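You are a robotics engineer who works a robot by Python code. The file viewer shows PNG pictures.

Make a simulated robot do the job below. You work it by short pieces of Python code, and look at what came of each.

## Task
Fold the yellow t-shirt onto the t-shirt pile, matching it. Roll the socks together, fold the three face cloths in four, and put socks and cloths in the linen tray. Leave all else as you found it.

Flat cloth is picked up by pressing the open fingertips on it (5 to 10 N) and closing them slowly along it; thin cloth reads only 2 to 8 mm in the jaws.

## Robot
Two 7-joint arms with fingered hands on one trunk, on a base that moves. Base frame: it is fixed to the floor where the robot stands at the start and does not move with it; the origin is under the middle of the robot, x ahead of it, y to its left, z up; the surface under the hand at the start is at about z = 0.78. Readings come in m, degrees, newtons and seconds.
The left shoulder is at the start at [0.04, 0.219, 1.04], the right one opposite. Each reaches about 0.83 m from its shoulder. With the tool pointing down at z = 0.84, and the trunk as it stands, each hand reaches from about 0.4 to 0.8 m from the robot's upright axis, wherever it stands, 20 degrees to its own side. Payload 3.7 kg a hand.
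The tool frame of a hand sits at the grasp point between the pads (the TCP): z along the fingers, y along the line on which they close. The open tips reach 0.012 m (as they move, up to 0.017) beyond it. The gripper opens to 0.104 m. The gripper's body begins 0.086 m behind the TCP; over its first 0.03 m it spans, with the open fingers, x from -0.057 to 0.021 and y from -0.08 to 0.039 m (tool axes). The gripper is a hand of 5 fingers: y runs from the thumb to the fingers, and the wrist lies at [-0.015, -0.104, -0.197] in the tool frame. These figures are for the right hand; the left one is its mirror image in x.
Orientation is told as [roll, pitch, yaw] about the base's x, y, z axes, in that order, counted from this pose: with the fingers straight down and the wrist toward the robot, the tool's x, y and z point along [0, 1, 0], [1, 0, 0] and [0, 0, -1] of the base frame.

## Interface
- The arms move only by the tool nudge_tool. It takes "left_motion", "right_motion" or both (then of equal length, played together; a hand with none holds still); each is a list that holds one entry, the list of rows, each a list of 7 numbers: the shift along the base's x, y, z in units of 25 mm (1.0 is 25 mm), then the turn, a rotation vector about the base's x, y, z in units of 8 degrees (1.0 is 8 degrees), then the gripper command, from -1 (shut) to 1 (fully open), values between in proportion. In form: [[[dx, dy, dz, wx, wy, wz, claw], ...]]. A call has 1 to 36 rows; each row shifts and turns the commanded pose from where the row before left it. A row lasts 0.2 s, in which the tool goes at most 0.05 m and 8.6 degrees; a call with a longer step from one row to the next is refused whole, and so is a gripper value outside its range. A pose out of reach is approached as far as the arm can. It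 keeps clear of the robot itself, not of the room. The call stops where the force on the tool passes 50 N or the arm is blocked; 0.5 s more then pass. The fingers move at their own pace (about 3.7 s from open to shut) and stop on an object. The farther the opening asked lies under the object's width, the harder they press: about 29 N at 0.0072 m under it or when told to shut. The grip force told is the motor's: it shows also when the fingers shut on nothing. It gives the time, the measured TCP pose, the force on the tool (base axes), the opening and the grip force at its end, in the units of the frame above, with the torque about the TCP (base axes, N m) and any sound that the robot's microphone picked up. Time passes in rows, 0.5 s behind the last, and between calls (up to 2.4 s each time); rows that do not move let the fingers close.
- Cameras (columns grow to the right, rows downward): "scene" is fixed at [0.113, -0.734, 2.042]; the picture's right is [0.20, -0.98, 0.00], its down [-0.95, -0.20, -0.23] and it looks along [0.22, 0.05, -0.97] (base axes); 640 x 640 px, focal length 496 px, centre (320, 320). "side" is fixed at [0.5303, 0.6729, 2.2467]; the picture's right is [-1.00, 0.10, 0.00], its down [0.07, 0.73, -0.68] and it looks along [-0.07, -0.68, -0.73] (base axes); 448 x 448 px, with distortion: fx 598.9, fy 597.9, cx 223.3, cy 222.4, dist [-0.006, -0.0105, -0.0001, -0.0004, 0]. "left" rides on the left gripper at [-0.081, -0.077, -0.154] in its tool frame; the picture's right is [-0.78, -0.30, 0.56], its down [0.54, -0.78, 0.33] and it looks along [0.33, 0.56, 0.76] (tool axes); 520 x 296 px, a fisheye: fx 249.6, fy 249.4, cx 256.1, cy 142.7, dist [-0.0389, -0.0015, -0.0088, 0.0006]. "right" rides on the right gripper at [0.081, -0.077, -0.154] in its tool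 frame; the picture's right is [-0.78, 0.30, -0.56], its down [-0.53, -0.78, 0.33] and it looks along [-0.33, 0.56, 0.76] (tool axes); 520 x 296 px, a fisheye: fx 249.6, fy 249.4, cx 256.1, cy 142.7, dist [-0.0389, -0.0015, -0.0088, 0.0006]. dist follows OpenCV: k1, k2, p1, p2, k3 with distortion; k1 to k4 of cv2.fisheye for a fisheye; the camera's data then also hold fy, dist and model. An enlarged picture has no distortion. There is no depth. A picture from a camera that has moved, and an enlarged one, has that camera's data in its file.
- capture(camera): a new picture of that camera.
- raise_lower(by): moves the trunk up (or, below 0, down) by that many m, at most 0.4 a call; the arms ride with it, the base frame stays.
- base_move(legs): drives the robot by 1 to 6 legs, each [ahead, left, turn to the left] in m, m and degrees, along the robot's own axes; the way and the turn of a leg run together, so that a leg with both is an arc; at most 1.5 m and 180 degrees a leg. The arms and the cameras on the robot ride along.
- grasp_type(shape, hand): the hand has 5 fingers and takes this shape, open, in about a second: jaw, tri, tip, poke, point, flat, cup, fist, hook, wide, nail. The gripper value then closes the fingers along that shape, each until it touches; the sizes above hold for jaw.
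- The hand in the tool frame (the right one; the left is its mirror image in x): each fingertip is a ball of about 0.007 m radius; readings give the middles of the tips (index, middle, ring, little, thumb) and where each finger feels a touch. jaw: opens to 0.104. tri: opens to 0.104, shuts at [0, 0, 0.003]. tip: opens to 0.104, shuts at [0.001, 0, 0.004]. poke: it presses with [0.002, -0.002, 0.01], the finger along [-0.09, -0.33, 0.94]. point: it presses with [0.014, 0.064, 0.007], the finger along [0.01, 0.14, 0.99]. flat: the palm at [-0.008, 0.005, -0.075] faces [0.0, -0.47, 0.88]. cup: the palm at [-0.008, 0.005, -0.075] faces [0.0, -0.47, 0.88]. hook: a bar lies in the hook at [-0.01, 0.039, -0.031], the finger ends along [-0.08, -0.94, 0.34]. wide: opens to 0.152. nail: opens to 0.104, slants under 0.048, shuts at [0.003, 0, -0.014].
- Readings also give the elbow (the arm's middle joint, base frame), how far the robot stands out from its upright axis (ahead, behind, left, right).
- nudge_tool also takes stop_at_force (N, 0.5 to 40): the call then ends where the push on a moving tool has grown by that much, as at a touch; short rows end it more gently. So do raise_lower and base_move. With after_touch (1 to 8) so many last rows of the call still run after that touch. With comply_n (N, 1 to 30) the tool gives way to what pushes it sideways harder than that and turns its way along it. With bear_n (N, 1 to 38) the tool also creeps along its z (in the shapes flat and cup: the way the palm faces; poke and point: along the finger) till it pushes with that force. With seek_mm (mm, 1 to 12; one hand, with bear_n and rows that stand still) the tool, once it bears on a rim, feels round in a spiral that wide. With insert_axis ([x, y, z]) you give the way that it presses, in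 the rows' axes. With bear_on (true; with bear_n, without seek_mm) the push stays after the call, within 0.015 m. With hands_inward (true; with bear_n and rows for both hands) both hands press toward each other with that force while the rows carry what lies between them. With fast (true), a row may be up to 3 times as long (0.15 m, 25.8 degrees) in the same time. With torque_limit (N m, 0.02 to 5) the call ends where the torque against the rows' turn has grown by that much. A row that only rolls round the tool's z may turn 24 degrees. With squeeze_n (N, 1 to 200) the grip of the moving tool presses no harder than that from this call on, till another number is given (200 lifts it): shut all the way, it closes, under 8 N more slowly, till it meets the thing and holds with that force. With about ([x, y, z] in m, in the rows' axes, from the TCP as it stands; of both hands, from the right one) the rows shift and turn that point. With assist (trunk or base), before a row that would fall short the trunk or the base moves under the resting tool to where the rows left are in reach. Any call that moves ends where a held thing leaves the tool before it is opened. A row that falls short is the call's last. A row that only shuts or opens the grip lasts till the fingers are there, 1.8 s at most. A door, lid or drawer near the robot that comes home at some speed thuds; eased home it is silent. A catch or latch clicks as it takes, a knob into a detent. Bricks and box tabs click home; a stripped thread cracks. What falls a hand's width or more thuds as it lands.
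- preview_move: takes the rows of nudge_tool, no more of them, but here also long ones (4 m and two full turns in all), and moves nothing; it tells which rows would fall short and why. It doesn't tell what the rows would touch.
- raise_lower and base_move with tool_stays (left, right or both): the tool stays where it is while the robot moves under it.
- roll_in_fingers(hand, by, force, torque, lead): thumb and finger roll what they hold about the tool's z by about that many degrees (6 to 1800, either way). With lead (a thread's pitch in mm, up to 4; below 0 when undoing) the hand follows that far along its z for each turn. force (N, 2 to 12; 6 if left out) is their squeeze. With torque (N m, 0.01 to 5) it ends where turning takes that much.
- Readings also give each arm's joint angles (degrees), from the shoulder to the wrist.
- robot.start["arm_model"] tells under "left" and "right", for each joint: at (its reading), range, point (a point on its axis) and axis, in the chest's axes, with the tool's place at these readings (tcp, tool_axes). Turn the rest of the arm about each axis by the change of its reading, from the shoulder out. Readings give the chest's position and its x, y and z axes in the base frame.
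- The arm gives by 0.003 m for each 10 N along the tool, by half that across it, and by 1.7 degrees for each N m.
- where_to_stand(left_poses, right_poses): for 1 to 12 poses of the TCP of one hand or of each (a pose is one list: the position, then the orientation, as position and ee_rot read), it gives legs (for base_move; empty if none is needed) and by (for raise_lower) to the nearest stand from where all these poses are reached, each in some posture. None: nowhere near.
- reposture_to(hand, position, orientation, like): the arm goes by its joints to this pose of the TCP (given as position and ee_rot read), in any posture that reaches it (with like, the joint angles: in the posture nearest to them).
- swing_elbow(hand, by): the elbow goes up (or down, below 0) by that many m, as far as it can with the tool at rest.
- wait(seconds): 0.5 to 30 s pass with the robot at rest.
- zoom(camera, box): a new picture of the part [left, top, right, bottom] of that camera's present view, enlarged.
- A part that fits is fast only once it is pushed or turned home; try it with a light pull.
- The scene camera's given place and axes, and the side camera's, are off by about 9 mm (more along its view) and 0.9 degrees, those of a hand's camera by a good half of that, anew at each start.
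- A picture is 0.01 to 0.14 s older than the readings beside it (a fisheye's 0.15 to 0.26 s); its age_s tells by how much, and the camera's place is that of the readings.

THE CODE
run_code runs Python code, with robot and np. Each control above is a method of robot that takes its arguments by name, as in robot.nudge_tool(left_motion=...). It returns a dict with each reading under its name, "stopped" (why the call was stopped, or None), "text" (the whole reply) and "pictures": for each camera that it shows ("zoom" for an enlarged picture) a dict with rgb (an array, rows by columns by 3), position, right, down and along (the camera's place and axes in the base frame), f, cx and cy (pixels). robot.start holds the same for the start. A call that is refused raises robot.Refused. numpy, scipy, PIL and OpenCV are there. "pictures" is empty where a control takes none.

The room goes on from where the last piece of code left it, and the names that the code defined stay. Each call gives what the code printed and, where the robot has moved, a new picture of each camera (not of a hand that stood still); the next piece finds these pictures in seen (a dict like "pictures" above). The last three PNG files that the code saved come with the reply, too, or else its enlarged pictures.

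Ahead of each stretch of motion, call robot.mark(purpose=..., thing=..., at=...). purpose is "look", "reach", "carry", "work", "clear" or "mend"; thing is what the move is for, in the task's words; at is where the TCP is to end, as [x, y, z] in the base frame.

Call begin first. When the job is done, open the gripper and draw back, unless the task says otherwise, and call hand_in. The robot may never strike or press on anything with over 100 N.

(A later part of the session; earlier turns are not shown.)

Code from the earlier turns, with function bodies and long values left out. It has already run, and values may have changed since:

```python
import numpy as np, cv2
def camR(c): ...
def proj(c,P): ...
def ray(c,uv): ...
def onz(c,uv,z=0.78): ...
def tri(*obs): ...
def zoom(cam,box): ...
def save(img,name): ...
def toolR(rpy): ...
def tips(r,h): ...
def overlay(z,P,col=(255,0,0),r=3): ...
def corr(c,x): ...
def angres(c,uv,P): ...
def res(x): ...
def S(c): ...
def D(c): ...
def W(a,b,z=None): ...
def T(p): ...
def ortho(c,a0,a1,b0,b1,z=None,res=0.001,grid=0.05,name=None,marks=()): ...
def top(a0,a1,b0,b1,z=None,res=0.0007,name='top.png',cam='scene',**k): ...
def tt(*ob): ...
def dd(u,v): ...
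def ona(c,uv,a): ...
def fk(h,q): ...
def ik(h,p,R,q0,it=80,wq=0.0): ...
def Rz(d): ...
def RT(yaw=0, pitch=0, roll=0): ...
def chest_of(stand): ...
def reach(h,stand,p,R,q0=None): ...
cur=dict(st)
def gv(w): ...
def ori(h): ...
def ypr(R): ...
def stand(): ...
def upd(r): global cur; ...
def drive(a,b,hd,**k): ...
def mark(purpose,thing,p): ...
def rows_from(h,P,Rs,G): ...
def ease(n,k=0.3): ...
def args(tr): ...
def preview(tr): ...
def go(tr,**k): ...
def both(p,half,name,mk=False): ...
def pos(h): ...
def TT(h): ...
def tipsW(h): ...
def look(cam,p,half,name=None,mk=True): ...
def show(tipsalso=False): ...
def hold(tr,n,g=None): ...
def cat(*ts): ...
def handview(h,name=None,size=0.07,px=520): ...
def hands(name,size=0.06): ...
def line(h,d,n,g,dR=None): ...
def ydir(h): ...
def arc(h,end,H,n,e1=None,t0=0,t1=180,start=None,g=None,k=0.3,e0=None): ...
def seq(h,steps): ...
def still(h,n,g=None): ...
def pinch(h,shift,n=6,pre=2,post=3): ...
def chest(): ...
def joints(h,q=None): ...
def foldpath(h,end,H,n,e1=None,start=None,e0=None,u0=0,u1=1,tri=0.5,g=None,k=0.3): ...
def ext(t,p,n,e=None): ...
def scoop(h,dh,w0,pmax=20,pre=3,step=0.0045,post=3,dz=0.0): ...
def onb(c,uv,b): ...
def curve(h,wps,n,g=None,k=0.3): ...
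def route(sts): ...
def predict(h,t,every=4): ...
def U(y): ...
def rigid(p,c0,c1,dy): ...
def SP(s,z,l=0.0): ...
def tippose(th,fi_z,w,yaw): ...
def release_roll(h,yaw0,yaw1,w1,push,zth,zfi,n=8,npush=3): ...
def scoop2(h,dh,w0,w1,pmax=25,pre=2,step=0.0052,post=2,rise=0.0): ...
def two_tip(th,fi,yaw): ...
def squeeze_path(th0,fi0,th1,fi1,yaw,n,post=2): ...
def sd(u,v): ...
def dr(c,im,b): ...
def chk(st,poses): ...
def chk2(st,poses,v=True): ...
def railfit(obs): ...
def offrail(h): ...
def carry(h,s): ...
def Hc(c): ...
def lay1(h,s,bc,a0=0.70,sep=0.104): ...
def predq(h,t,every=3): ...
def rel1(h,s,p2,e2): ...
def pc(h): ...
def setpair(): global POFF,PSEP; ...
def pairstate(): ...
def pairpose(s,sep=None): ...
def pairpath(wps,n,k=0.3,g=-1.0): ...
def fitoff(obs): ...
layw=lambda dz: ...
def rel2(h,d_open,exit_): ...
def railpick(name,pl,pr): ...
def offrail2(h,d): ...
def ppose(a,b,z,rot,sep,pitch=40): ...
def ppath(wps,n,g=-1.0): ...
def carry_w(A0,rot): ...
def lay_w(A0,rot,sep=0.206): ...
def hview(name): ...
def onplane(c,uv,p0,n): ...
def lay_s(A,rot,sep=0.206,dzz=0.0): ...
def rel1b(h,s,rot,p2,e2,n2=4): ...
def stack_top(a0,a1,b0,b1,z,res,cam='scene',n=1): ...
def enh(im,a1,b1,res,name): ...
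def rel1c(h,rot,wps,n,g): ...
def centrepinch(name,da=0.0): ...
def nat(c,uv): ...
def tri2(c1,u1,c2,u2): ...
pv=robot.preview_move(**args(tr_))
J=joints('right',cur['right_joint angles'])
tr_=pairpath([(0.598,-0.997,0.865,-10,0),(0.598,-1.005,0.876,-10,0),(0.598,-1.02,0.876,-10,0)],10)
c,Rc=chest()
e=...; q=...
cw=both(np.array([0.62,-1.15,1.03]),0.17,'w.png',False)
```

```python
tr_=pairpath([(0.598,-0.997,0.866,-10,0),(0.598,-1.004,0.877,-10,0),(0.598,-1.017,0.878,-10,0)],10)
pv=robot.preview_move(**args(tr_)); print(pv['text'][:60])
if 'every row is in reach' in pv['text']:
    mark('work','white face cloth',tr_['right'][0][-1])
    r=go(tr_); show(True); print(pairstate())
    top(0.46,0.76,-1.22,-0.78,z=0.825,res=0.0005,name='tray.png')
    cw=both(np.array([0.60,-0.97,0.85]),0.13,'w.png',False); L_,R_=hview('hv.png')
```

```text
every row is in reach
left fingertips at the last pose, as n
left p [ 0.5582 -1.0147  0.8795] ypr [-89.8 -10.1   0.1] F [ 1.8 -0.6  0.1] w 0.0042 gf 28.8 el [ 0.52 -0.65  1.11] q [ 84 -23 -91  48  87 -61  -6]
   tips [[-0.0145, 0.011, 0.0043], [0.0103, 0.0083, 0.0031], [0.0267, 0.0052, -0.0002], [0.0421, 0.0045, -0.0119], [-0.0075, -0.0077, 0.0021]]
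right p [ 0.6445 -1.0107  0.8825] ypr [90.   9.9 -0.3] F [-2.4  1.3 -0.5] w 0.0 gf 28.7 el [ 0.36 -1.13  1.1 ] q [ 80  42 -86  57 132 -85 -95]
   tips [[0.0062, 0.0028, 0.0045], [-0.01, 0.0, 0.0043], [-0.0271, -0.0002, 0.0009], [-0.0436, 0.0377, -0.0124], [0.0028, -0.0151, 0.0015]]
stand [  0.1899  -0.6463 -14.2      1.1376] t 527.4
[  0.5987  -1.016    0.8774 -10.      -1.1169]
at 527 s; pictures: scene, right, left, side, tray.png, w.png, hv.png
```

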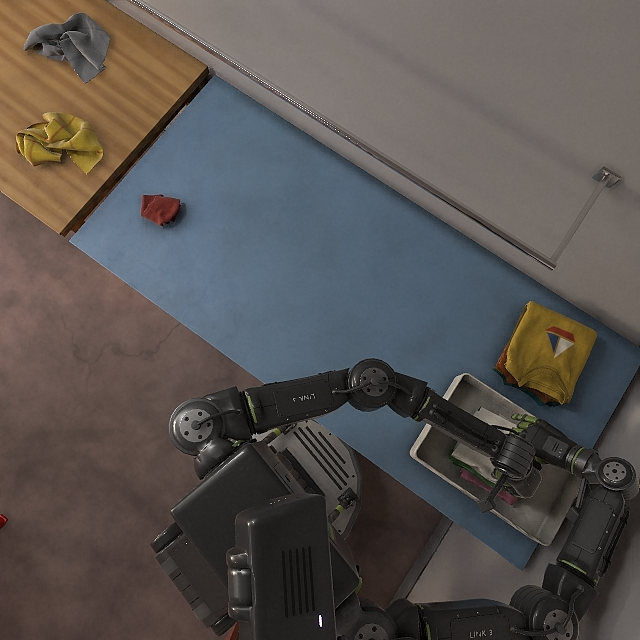

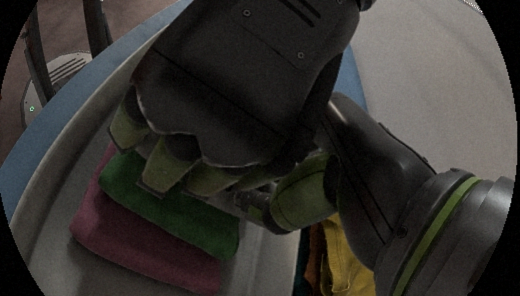

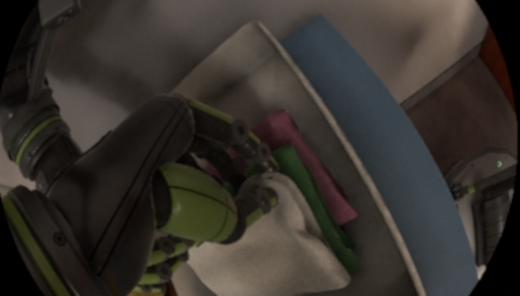

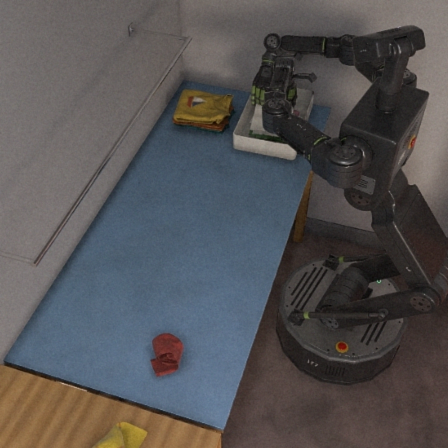

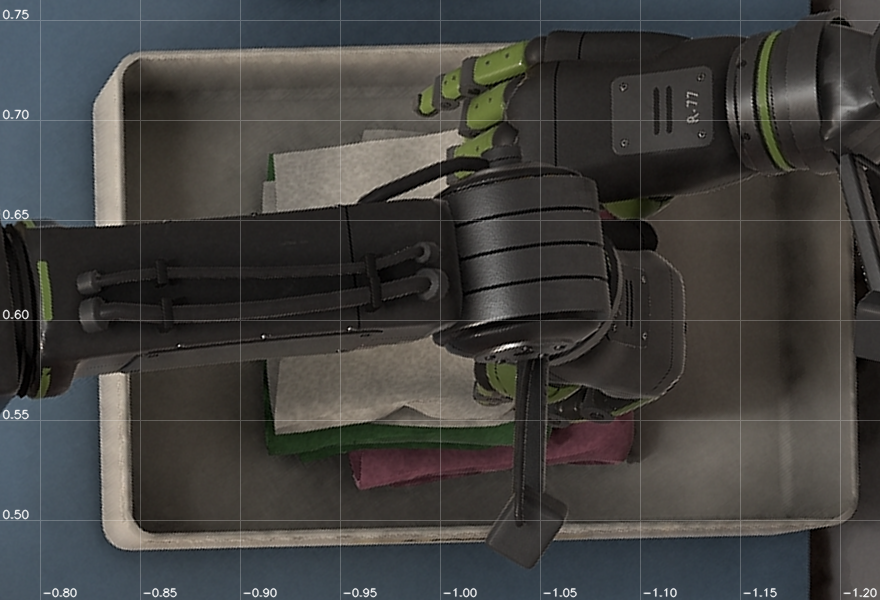

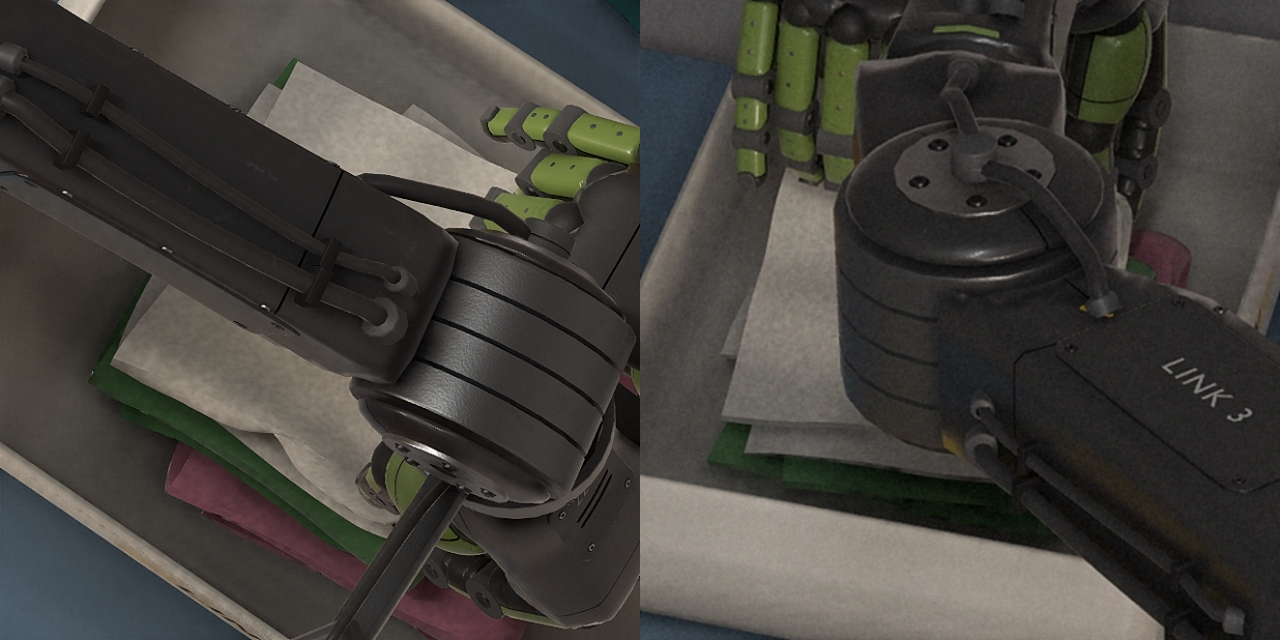

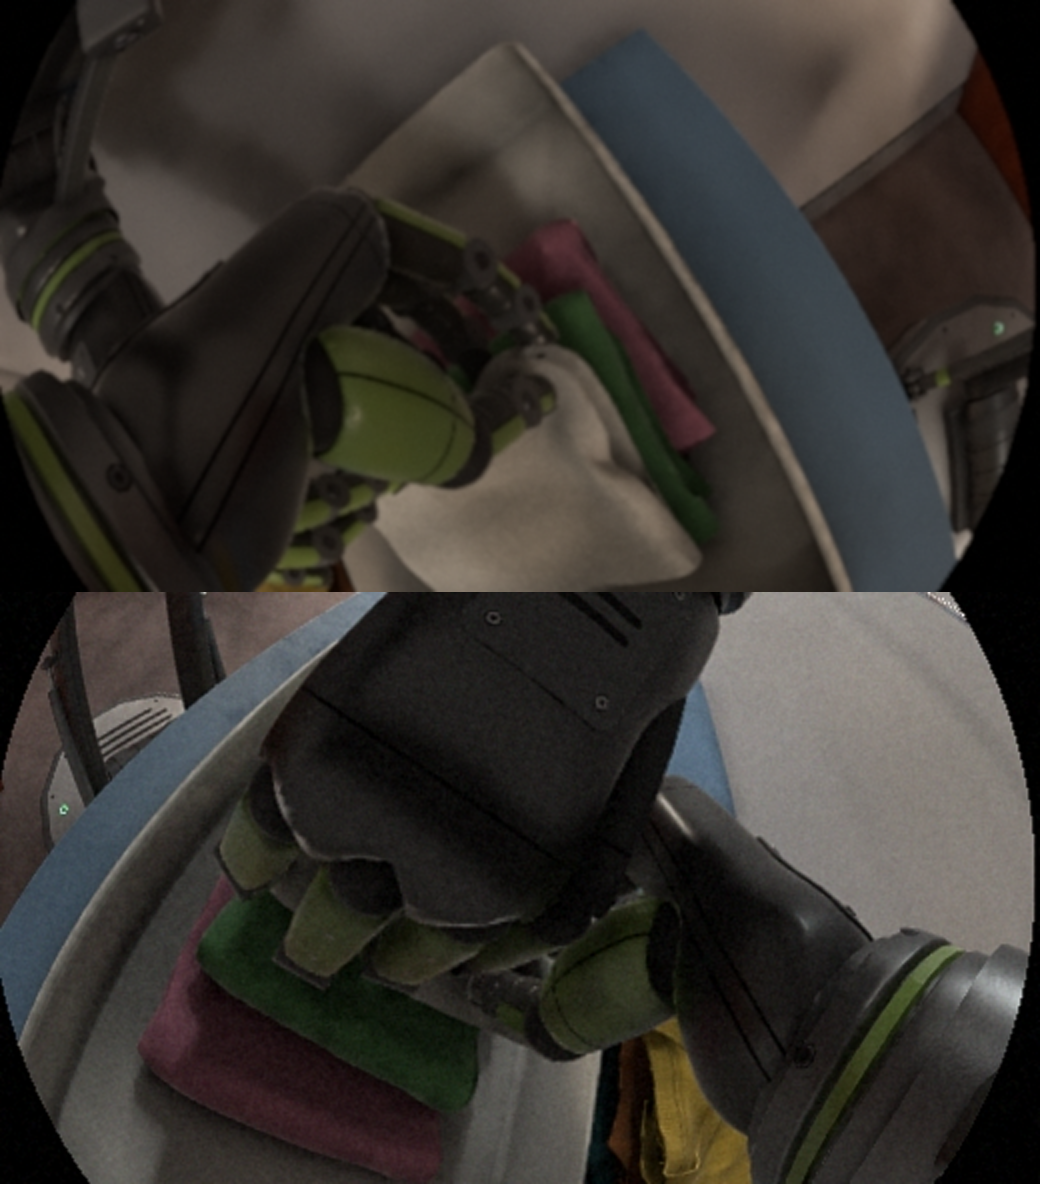

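```python
z1=zoom('left',[255,160,385,290]); 
z2=zoom('right',[95,130,275,290]);
save(np.hstack([cv2.resize(enh(z1['rgb']) if False else z1['rgb'],(800,800),interpolation=cv2.INTER_CUBIC),cv2.resize(np.clip(z2['rgb']*1.8,0,255).astype(np.uint8),(800,800),interpolation=cv2.INTER_CUBIC)]),'z.png')
a_,ia=look('scene',np.array([0.55,-0.97,0.84]),0.07,mk=False); b_,ib=look('side',np.array([0.66,-0.93,0.83]),0.07,mk=False)
save(np.clip(np.hstack([ia,ib])*1.5,0,255).astype(np.uint8),'w2.png')
for nm,u0,u1 in[('L1 far',(297,62),(722,415)),('L2 far',(268,85),(748,455)),('L4 far',(413,105),(722,355))]:
    print(nm,tri2(cw[0],u0,cw[1],(u1[0]-640,u1[1])))
```

```text
L1 far (array([ 0.6833, -0.9171,  0.8239]), np.float64(0.0012))
L2 far (array([ 0.6723, -0.9165,  0.8069]), np.float64(0.0001))
L4 far (array([ 0.6974, -0.9651,  0.8153]), np.float64(0.0007))
at 527 s; pictures: z.png, w2.png
```

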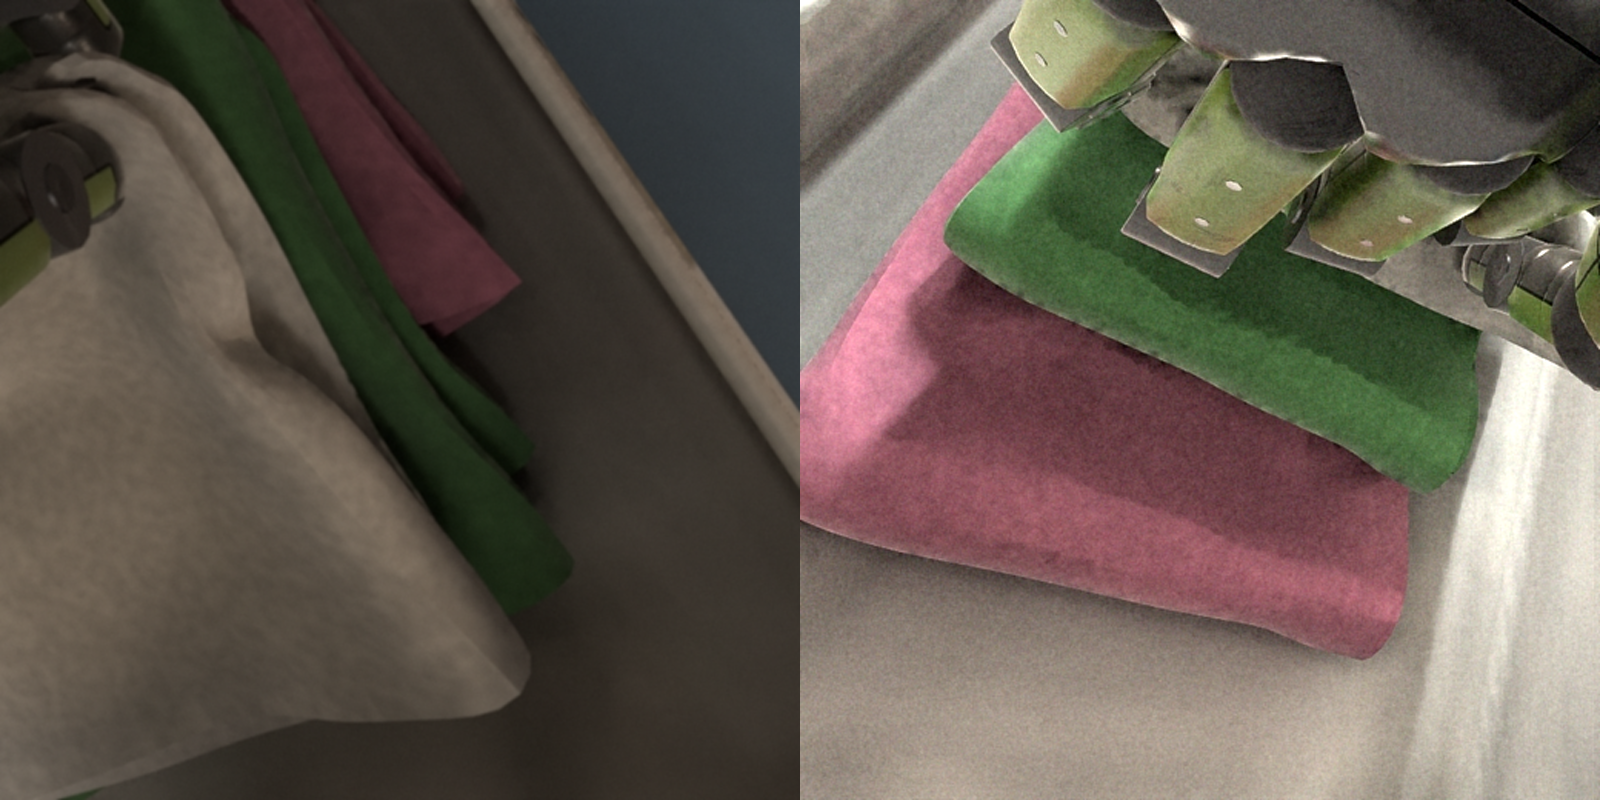

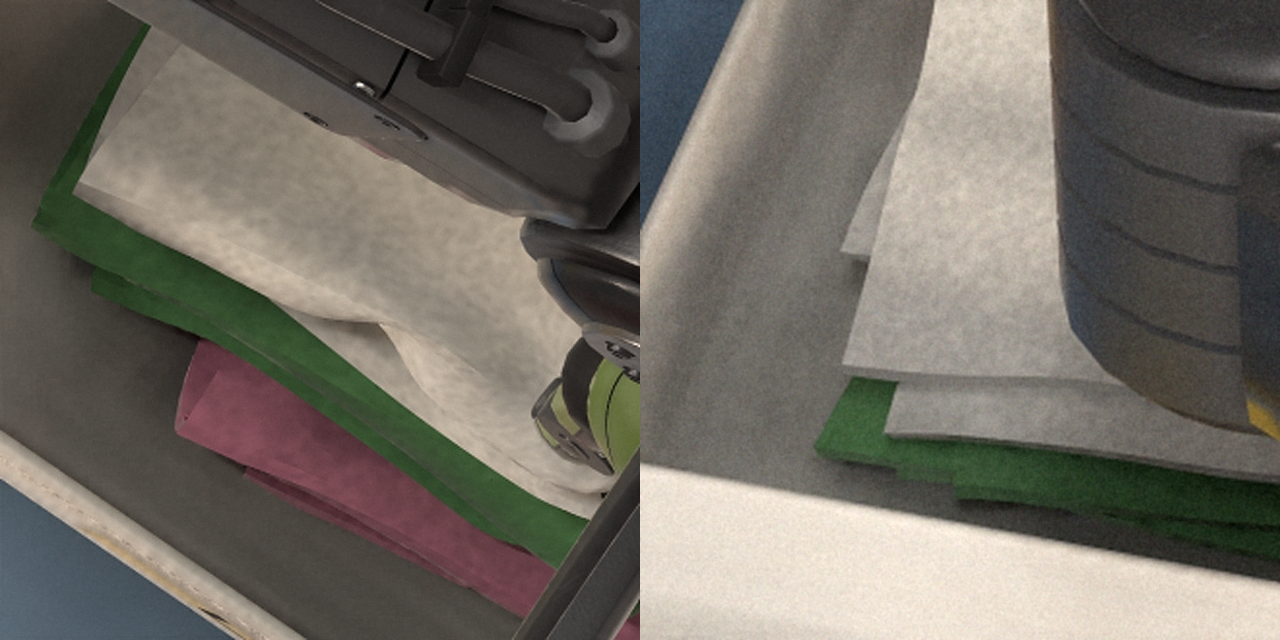

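```python
t1=pairpath([(0.598,-1.007,0.92,-8,0),(0.598,-0.975,0.965,-5,0),(0.598,-0.90,0.994,0,0),(0.598,-0.80,0.996,0,0),(0.598,-0.748,0.975,-6,0),(0.598,-0.765,0.935,-13,0),(0.598,-0.83,0.903,-20,0),(0.598,-0.885,0.877,-24,0),(0.598,-0.915,0.86,-23,0)],36)
predq('left',t1['left'],3); predq('right',t1['right'],6)
pv=robot.preview_move(**args(t1)); print(pv['text'][:400])
```

```text
l 2 [ 0.558 -1.012  0.897] [ 86. -21. -90.  51.  88. -61.  -5.] [ 0.53 -0.65  1.12] 0.003
l 5 [ 0.558 -1.001  0.932] [ 89. -18. -88.  57.  89. -62.  -2.] [ 0.55 -0.63  1.13] 0.000
l 8 [ 0.558 -0.968  0.971] [ 92.  -8. -86.  71.  89. -62.   4.] [ 0.57 -0.59  1.15] 0.000
l 11 [ 0.558 -0.915  0.994] [ 93.   4. -84.  88.  87. -60.   9.] [ 0.59 -0.52  1.16] 0.000
l 14 [ 0.558 -0.857  0.998] [ 93.  15. -83. 100.  87. -61.  11.] [ 0.6  -0.46  1.16] 0.000
l 17 [ 0.558 -0.799  0.998] [ 93.  25. -82. 110.  89. -61.  11.] [ 0.6  -0.41  1.15] 0.000
l 20 [ 0.558 -0.746  0.979] [ 93.  32. -84. 115.  91. -65.   9.] [ 0.59 -0.37  1.15] 0.000
l 23 [ 0.558 -0.768  0.934] [ 91.  22. -89. 108.  87. -68.  11.] [ 0.6  -0.42  1.15] 0.000
l 26 [ 0.558 -0.82   0.91 ] [ 91.   9. -92.  95.  87. -70.  10.] [ 0.6  -0.49  1.14] 0.000
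l 29 [ 0.558 -0.866  0.889] [ 89.  -2. -94.  80.  88. -72.   7.] [ 0.58 -0.56  1.13] 0.000
l 32 [ 0.558 -0.899  0.872] [ 87.  -9. -95.  70.  88. -72.   4.] [ 0.57 -0.59  1.12] 0.000
l 35 [ 0.558 -0.914  0.863] [ 86. -12. -95.  66.  88. -70.   2.] [ 0.56 -0.6   1.11] 0.000
r 5 [ 0.644 -0.997  0.934] [ 85.  44. -86.  62. 131. -86. -87.] [ 0.37 -1.13  1.12] 0.000
r 11 [ 0.644 -0.91   0.995] [ 95.  39. -87.  77. 126. -81. -67.] [ 0.38 -1.11  1.16] 0.000
r 17 [ 0.644 -0.794  0.999] [ 96.  29. -89.  83. 124. -71. -53.] [ 0.42 -1.07  1.17] 0.000
r 23 [ 0.644 -0.763  0.936] [ 83.  30. -85.  83. 127. -61. -63.] [ 0.42 -1.08  1.1 ] 0.000
r 29 [ 0.644 -0.862  0.891] [ 72.  38. -79.  72. 137. -72. -85.] [ 0.38 -1.11  1.06] 0.000
r 35 [ 0.644 -0.91   0.866] [ 70.  39. -78.  64. 138. -78. -92.] [ 0.37 -1.11  1.05] 0.000
every row is in reach
left fingertips at the last pose, as now bent (base frame): [[0.13, -1.06, 0.856], [0.154, -1.068, 0.857], [0.17, -1.072, 0.862], [0.182, -1.083, 0.873], [0.144, -1.048, 0.865]]
right fingertips at the last pose, as now bent (base frame): [[0.222, -1.083, 0.863], [0.237, -1.092, 0.862], [0.252, -1.1, 0.865], [0.279, -1.079, 0.892], [0.219, -1.1, 0.858]]
at 527 s; pictures: scene, side
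```

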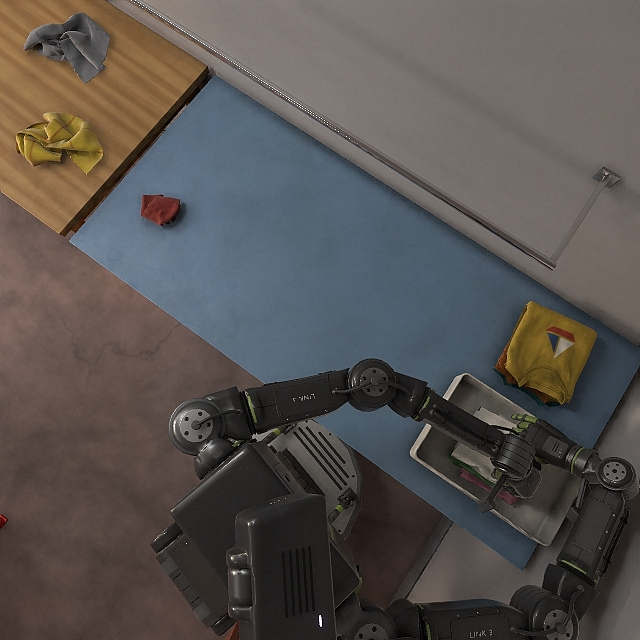

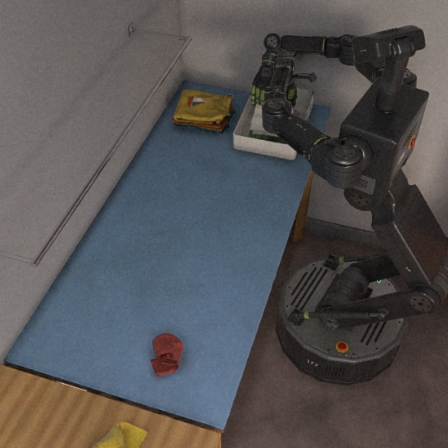

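```python
t1=pairpath([(0.598,-1.007,0.92,-8,0),(0.598,-0.975,0.965,-5,0),(0.598,-0.90,0.994,0,0),(0.598,-0.80,0.996,0,0),(0.598,-0.75,0.972,-6,0)],19)
mark('mend','white face cloth',t1['right'][0][-1])
r=go(t1); show(True); print(pairstate())
top(0.46,0.76,-1.22,-0.62,z=0.825,res=0.0006,name='tray.png')
cw=both(np.array([0.60,-0.76,0.90]),0.15,'w.png',False); L_,R_=hview('hv.png')
```

```text
left p [ 0.5578 -0.7464  0.9754] ypr [-90.3  -5.9  -0.1] F [ 1.3 -1.1 -0.2] w 0.0004 gf 29.2 el [ 0.59 -0.37  1.15] q [ 93  31 -84 115  90 -65   9]
   tips [[-0.0053, 0.0137, 0.0055], [0.0112, 0.0052, 0.0037], [0.028, 0.0014, -0.0013], [0.0418, 0.0043, -0.0117], [-0.0051, -0.0048, 0.0021]]
right p [ 0.6439 -0.7422  0.9763] ypr [90.   6.3  0.2] F [-1.9  0.8  0. ] w 0.0 gf 29.0 el [ 0.43 -1.06  1.15] q [ 92  26 -89  84 125 -63 -53]
   tips [[0.0062, 0.0028, 0.0045], [-0.01, 0.0, 0.0043], [-0.0271, -0.0002, 0.0009], [-0.0436, 0.0377, -0.0124], [0.0023, -0.0152, 0.0017]]
stand [  0.1899  -0.6463 -14.2      1.139 ] t 531.7
[ 0.6002 -0.7486  0.9722 -6.1    -0.2101]
at 533 s; pictures: scene, right, left, side, tray.png, w.png, hv.png
```

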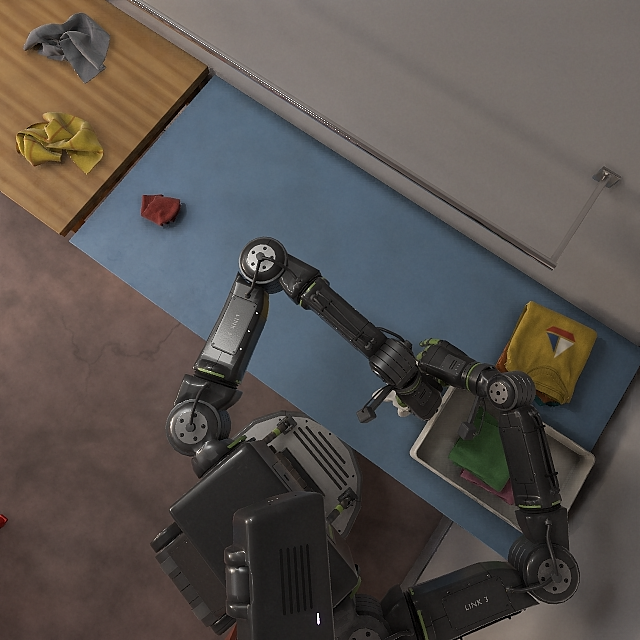

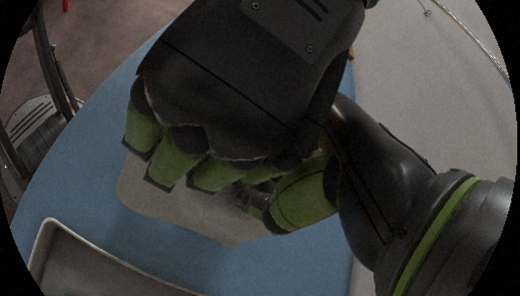

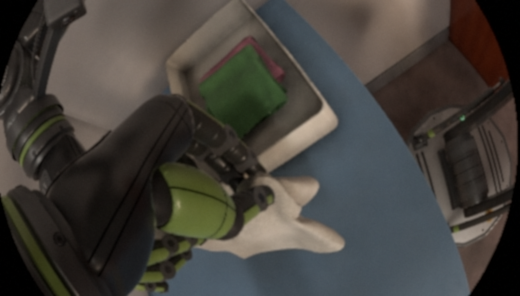

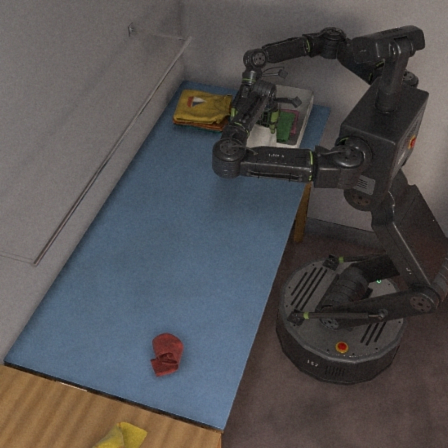

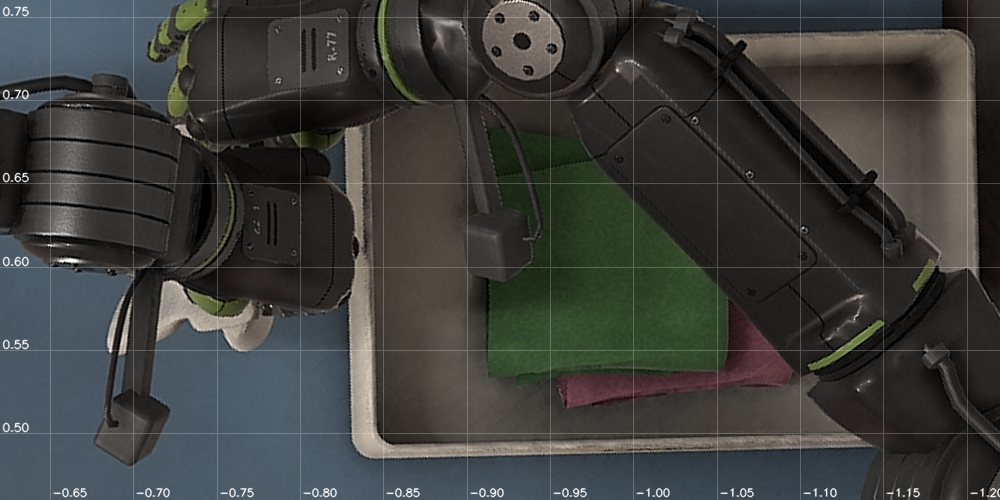

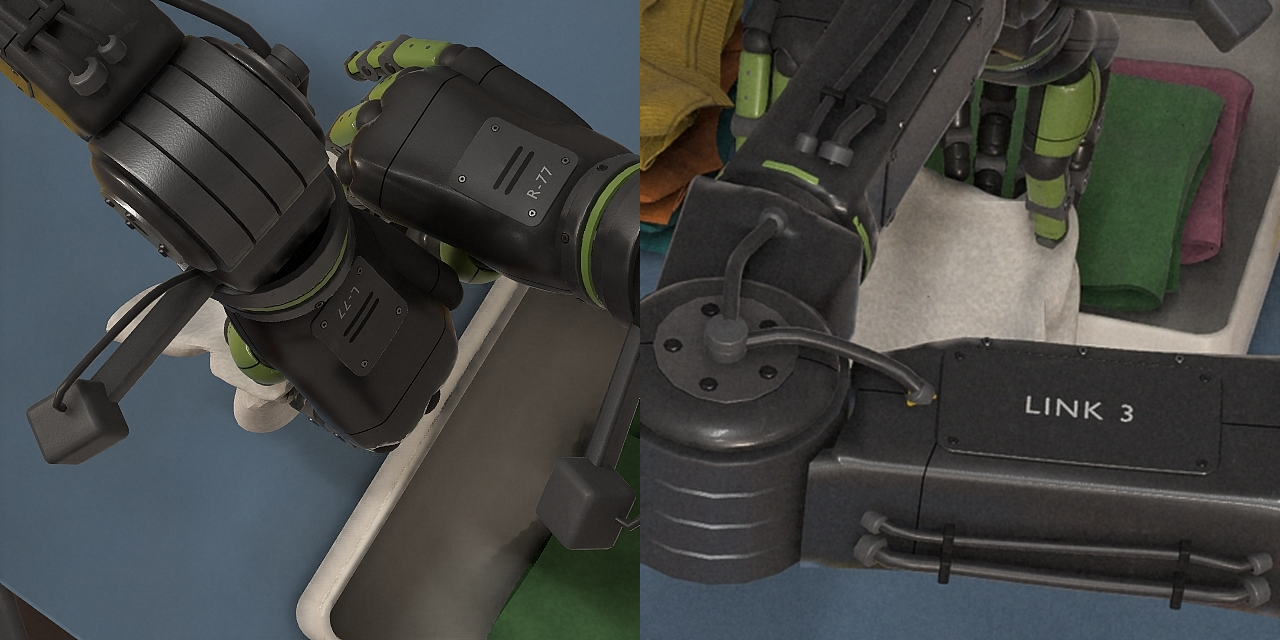

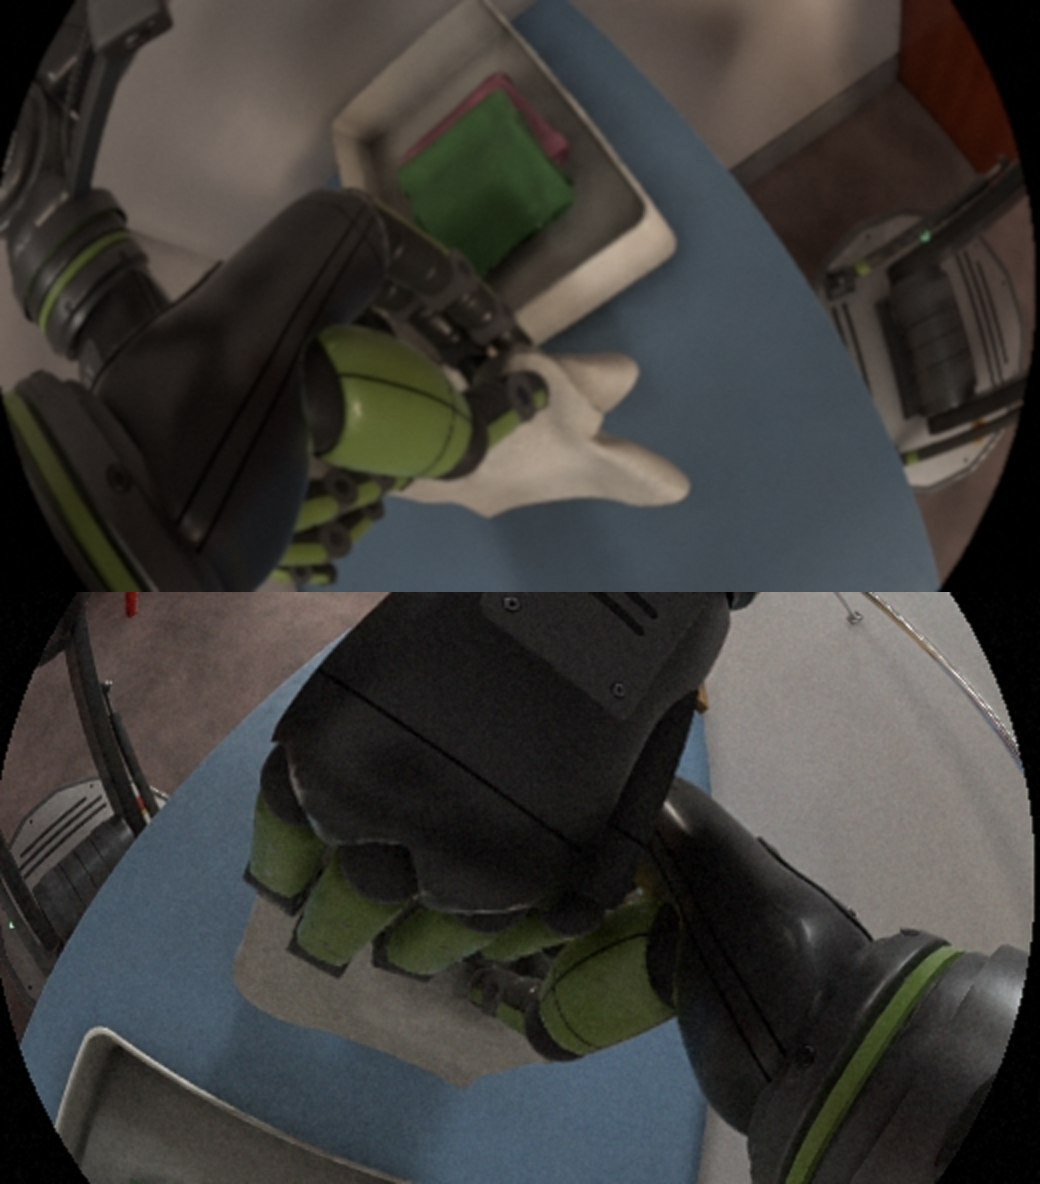

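```python
setpair()
t2=pairpath([(0.599,-0.765,0.935,-13,0),(0.599,-0.83,0.901,-21,0),(0.599,-0.885,0.875,-25,0),(0.599,-0.918,0.857,-25,0)],16)
pv=robot.preview_move(**args(t2)); print(pv['text'][:60])
if 'every row is in reach' in pv['text']:
    mark('mend','white face cloth',t2['right'][0][-1])
    r=go(t2); show(True); print(pairstate())
    top(0.46,0.76,-1.15,-0.74,z=0.85,res=0.0005,name='tray.png')
    cw=both(np.array([0.61,-0.88,0.85]),0.13,'w.png',False); L_,R_=hview('hv.png')
```

```text
{'left': array([-0.0011,  0.0023,  0.0033]), 'right': array([ 0.0002, -0.0069,  0.0031])} 0.08698012526625312
every row is in reach
left fingertips at the last pose, as n
left p [ 0.5563 -0.9184  0.8605] ypr [-89.8 -24.9   0.1] F [ 1.5 -0.8 -0.7] w 0.0004 gf 29.1 el [ 0.55 -0.61  1.11] q [ 85 -14 -94  63  86 -73   1]
   tips [[-0.0053, 0.0136, 0.0054], [0.0106, 0.0058, 0.0028], [0.028, 0.0014, -0.0013], [0.0418, 0.0043, -0.0117], [-0.005, -0.0065, 0.0025]]
right p [ 0.6422 -0.9144  0.8614] ypr [90.  24.8 -0. ] F [-2.   1.2  0. ] w 0.0 gf 28.7 el [ 0.36 -1.11  1.05] q [ 69  39 -78  62 139 -78 -94]
   tips [[0.0069, 0.0026, 0.0045], [-0.01, 0.0, 0.0043], [-0.0271, -0.0002, 0.0009], [-0.0436, 0.0377, -0.0124], [0.0028, -0.0142, 0.0015]]
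stand [  0.1899  -0.6463 -14.2      1.1379] t 536.1
[  0.5983  -0.9187   0.8564 -24.85    -0.346 ]
at 536 s; pictures: scene, right, left, side, tray.png, w.png, hv.png
```

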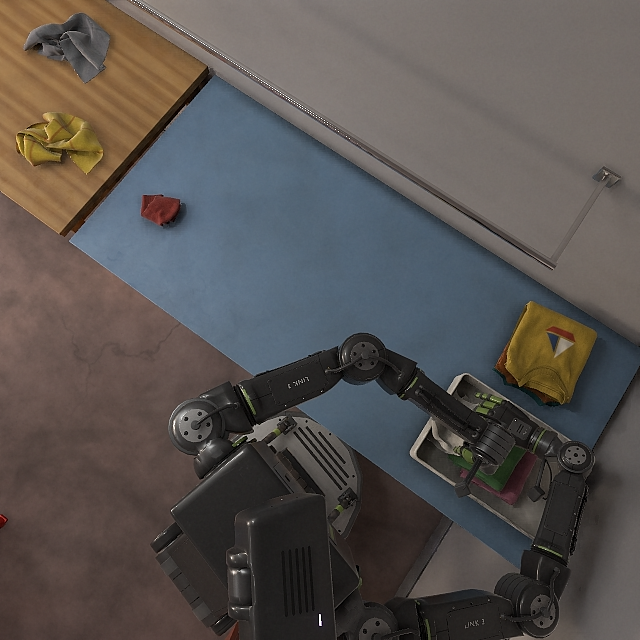

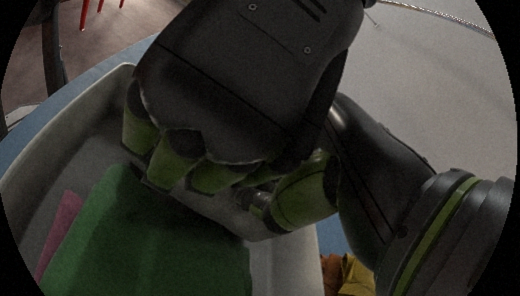

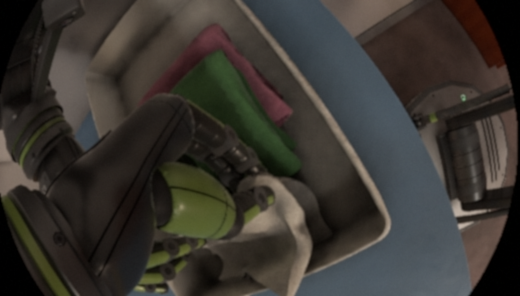

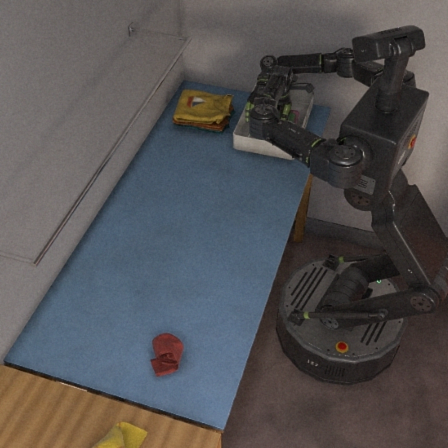

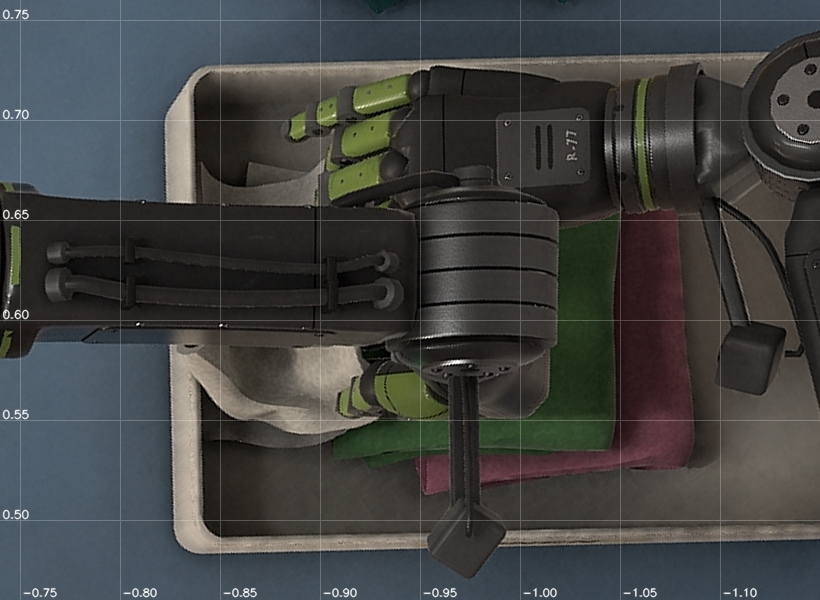

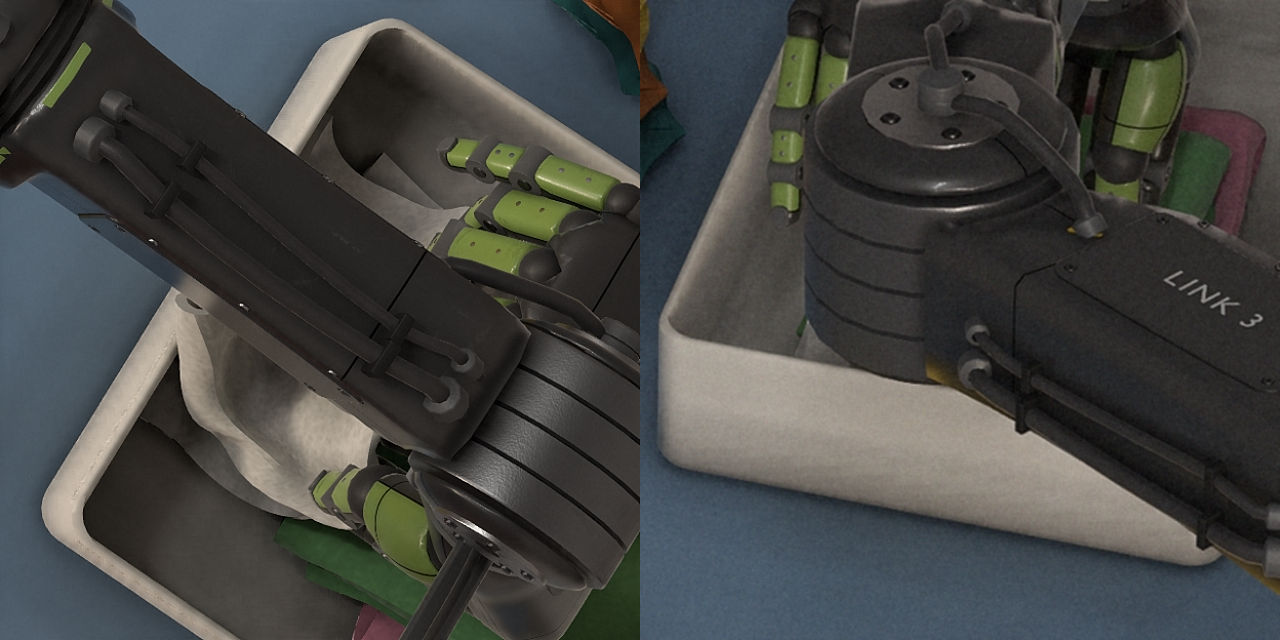

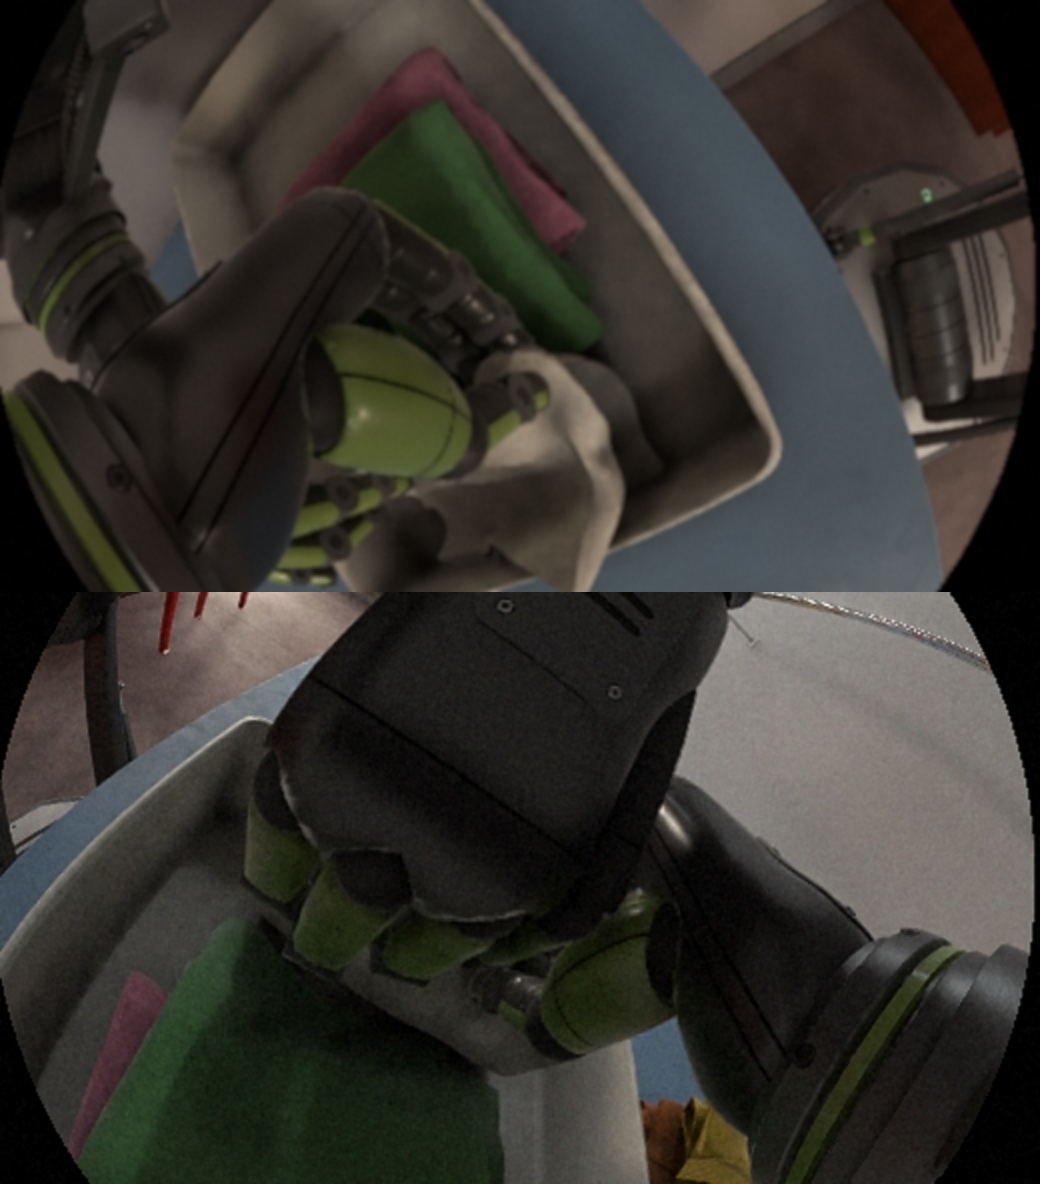

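```python
t3=pairpath([(0.599,-0.938,0.843,-25,0),(0.599,-0.958,0.837,-24,0)],7)
predq('right',t3['right'],7)
pv=robot.preview_move(**args(t3)); print(pv['text'][:60])
if 'every row is in reach' in pv['text']:
    mark('carry','white face cloth',t3['right'][0][-1])
    r=go(t3); show(True); print(pairstate())
    top(0.46,0.76,-1.15,-0.74,z=0.81,res=0.0005,name='tray.png')
    cw=both(np.array([0.61,-0.90,0.83]),0.13,'w.png',False); L_,R_=hview('hv.png')
```

```text
r 6 [ 0.643 -0.953  0.843] [  68.   38.  -79.   52.  139.  -84. -101.] [ 0.37 -1.11  1.05] 0.000
every row is in reach
left fingertips at the last pose, as n
left p [ 0.5566 -0.9576  0.8412] ypr [-90.4 -23.9   0. ] F [ 1.1 -0.4 -0.3] w 0.0004 gf 29.2 el [ 0.52 -0.65  1.1 ] q [ 82 -22 -93  48  85 -72  -6]
   tips [[-0.0053, 0.0136, 0.0054], [0.0106, 0.0058, 0.0028], [0.028, 0.0014, -0.0013], [0.0418, 0.0043, -0.0117], [-0.005, -0.0065, 0.0025]]
right p [ 0.6428 -0.9521  0.8436] ypr [89.9 24.3  0.1] F [-1.9  1.2  0.2] w 0.0 gf 29.0 el [ 0.37 -1.11  1.04] q [  68   38  -77   53  139  -84 -100]
   tips [[0.0069, 0.0026, 0.0045], [-0.01, 0.0, 0.0043], [-0.0271, -0.0002, 0.0009], [-0.0436, 0.0377, -0.0124], [0.0028, -0.0142, 0.0015]]
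stand [  0.1899  -0.6463 -14.2      1.1379] t 538.0
[  0.5988  -0.9573   0.8379 -24.1      0.6231]
at 538 s; pictures: scene, right, left, side, tray.png, w.png, hv.png
```

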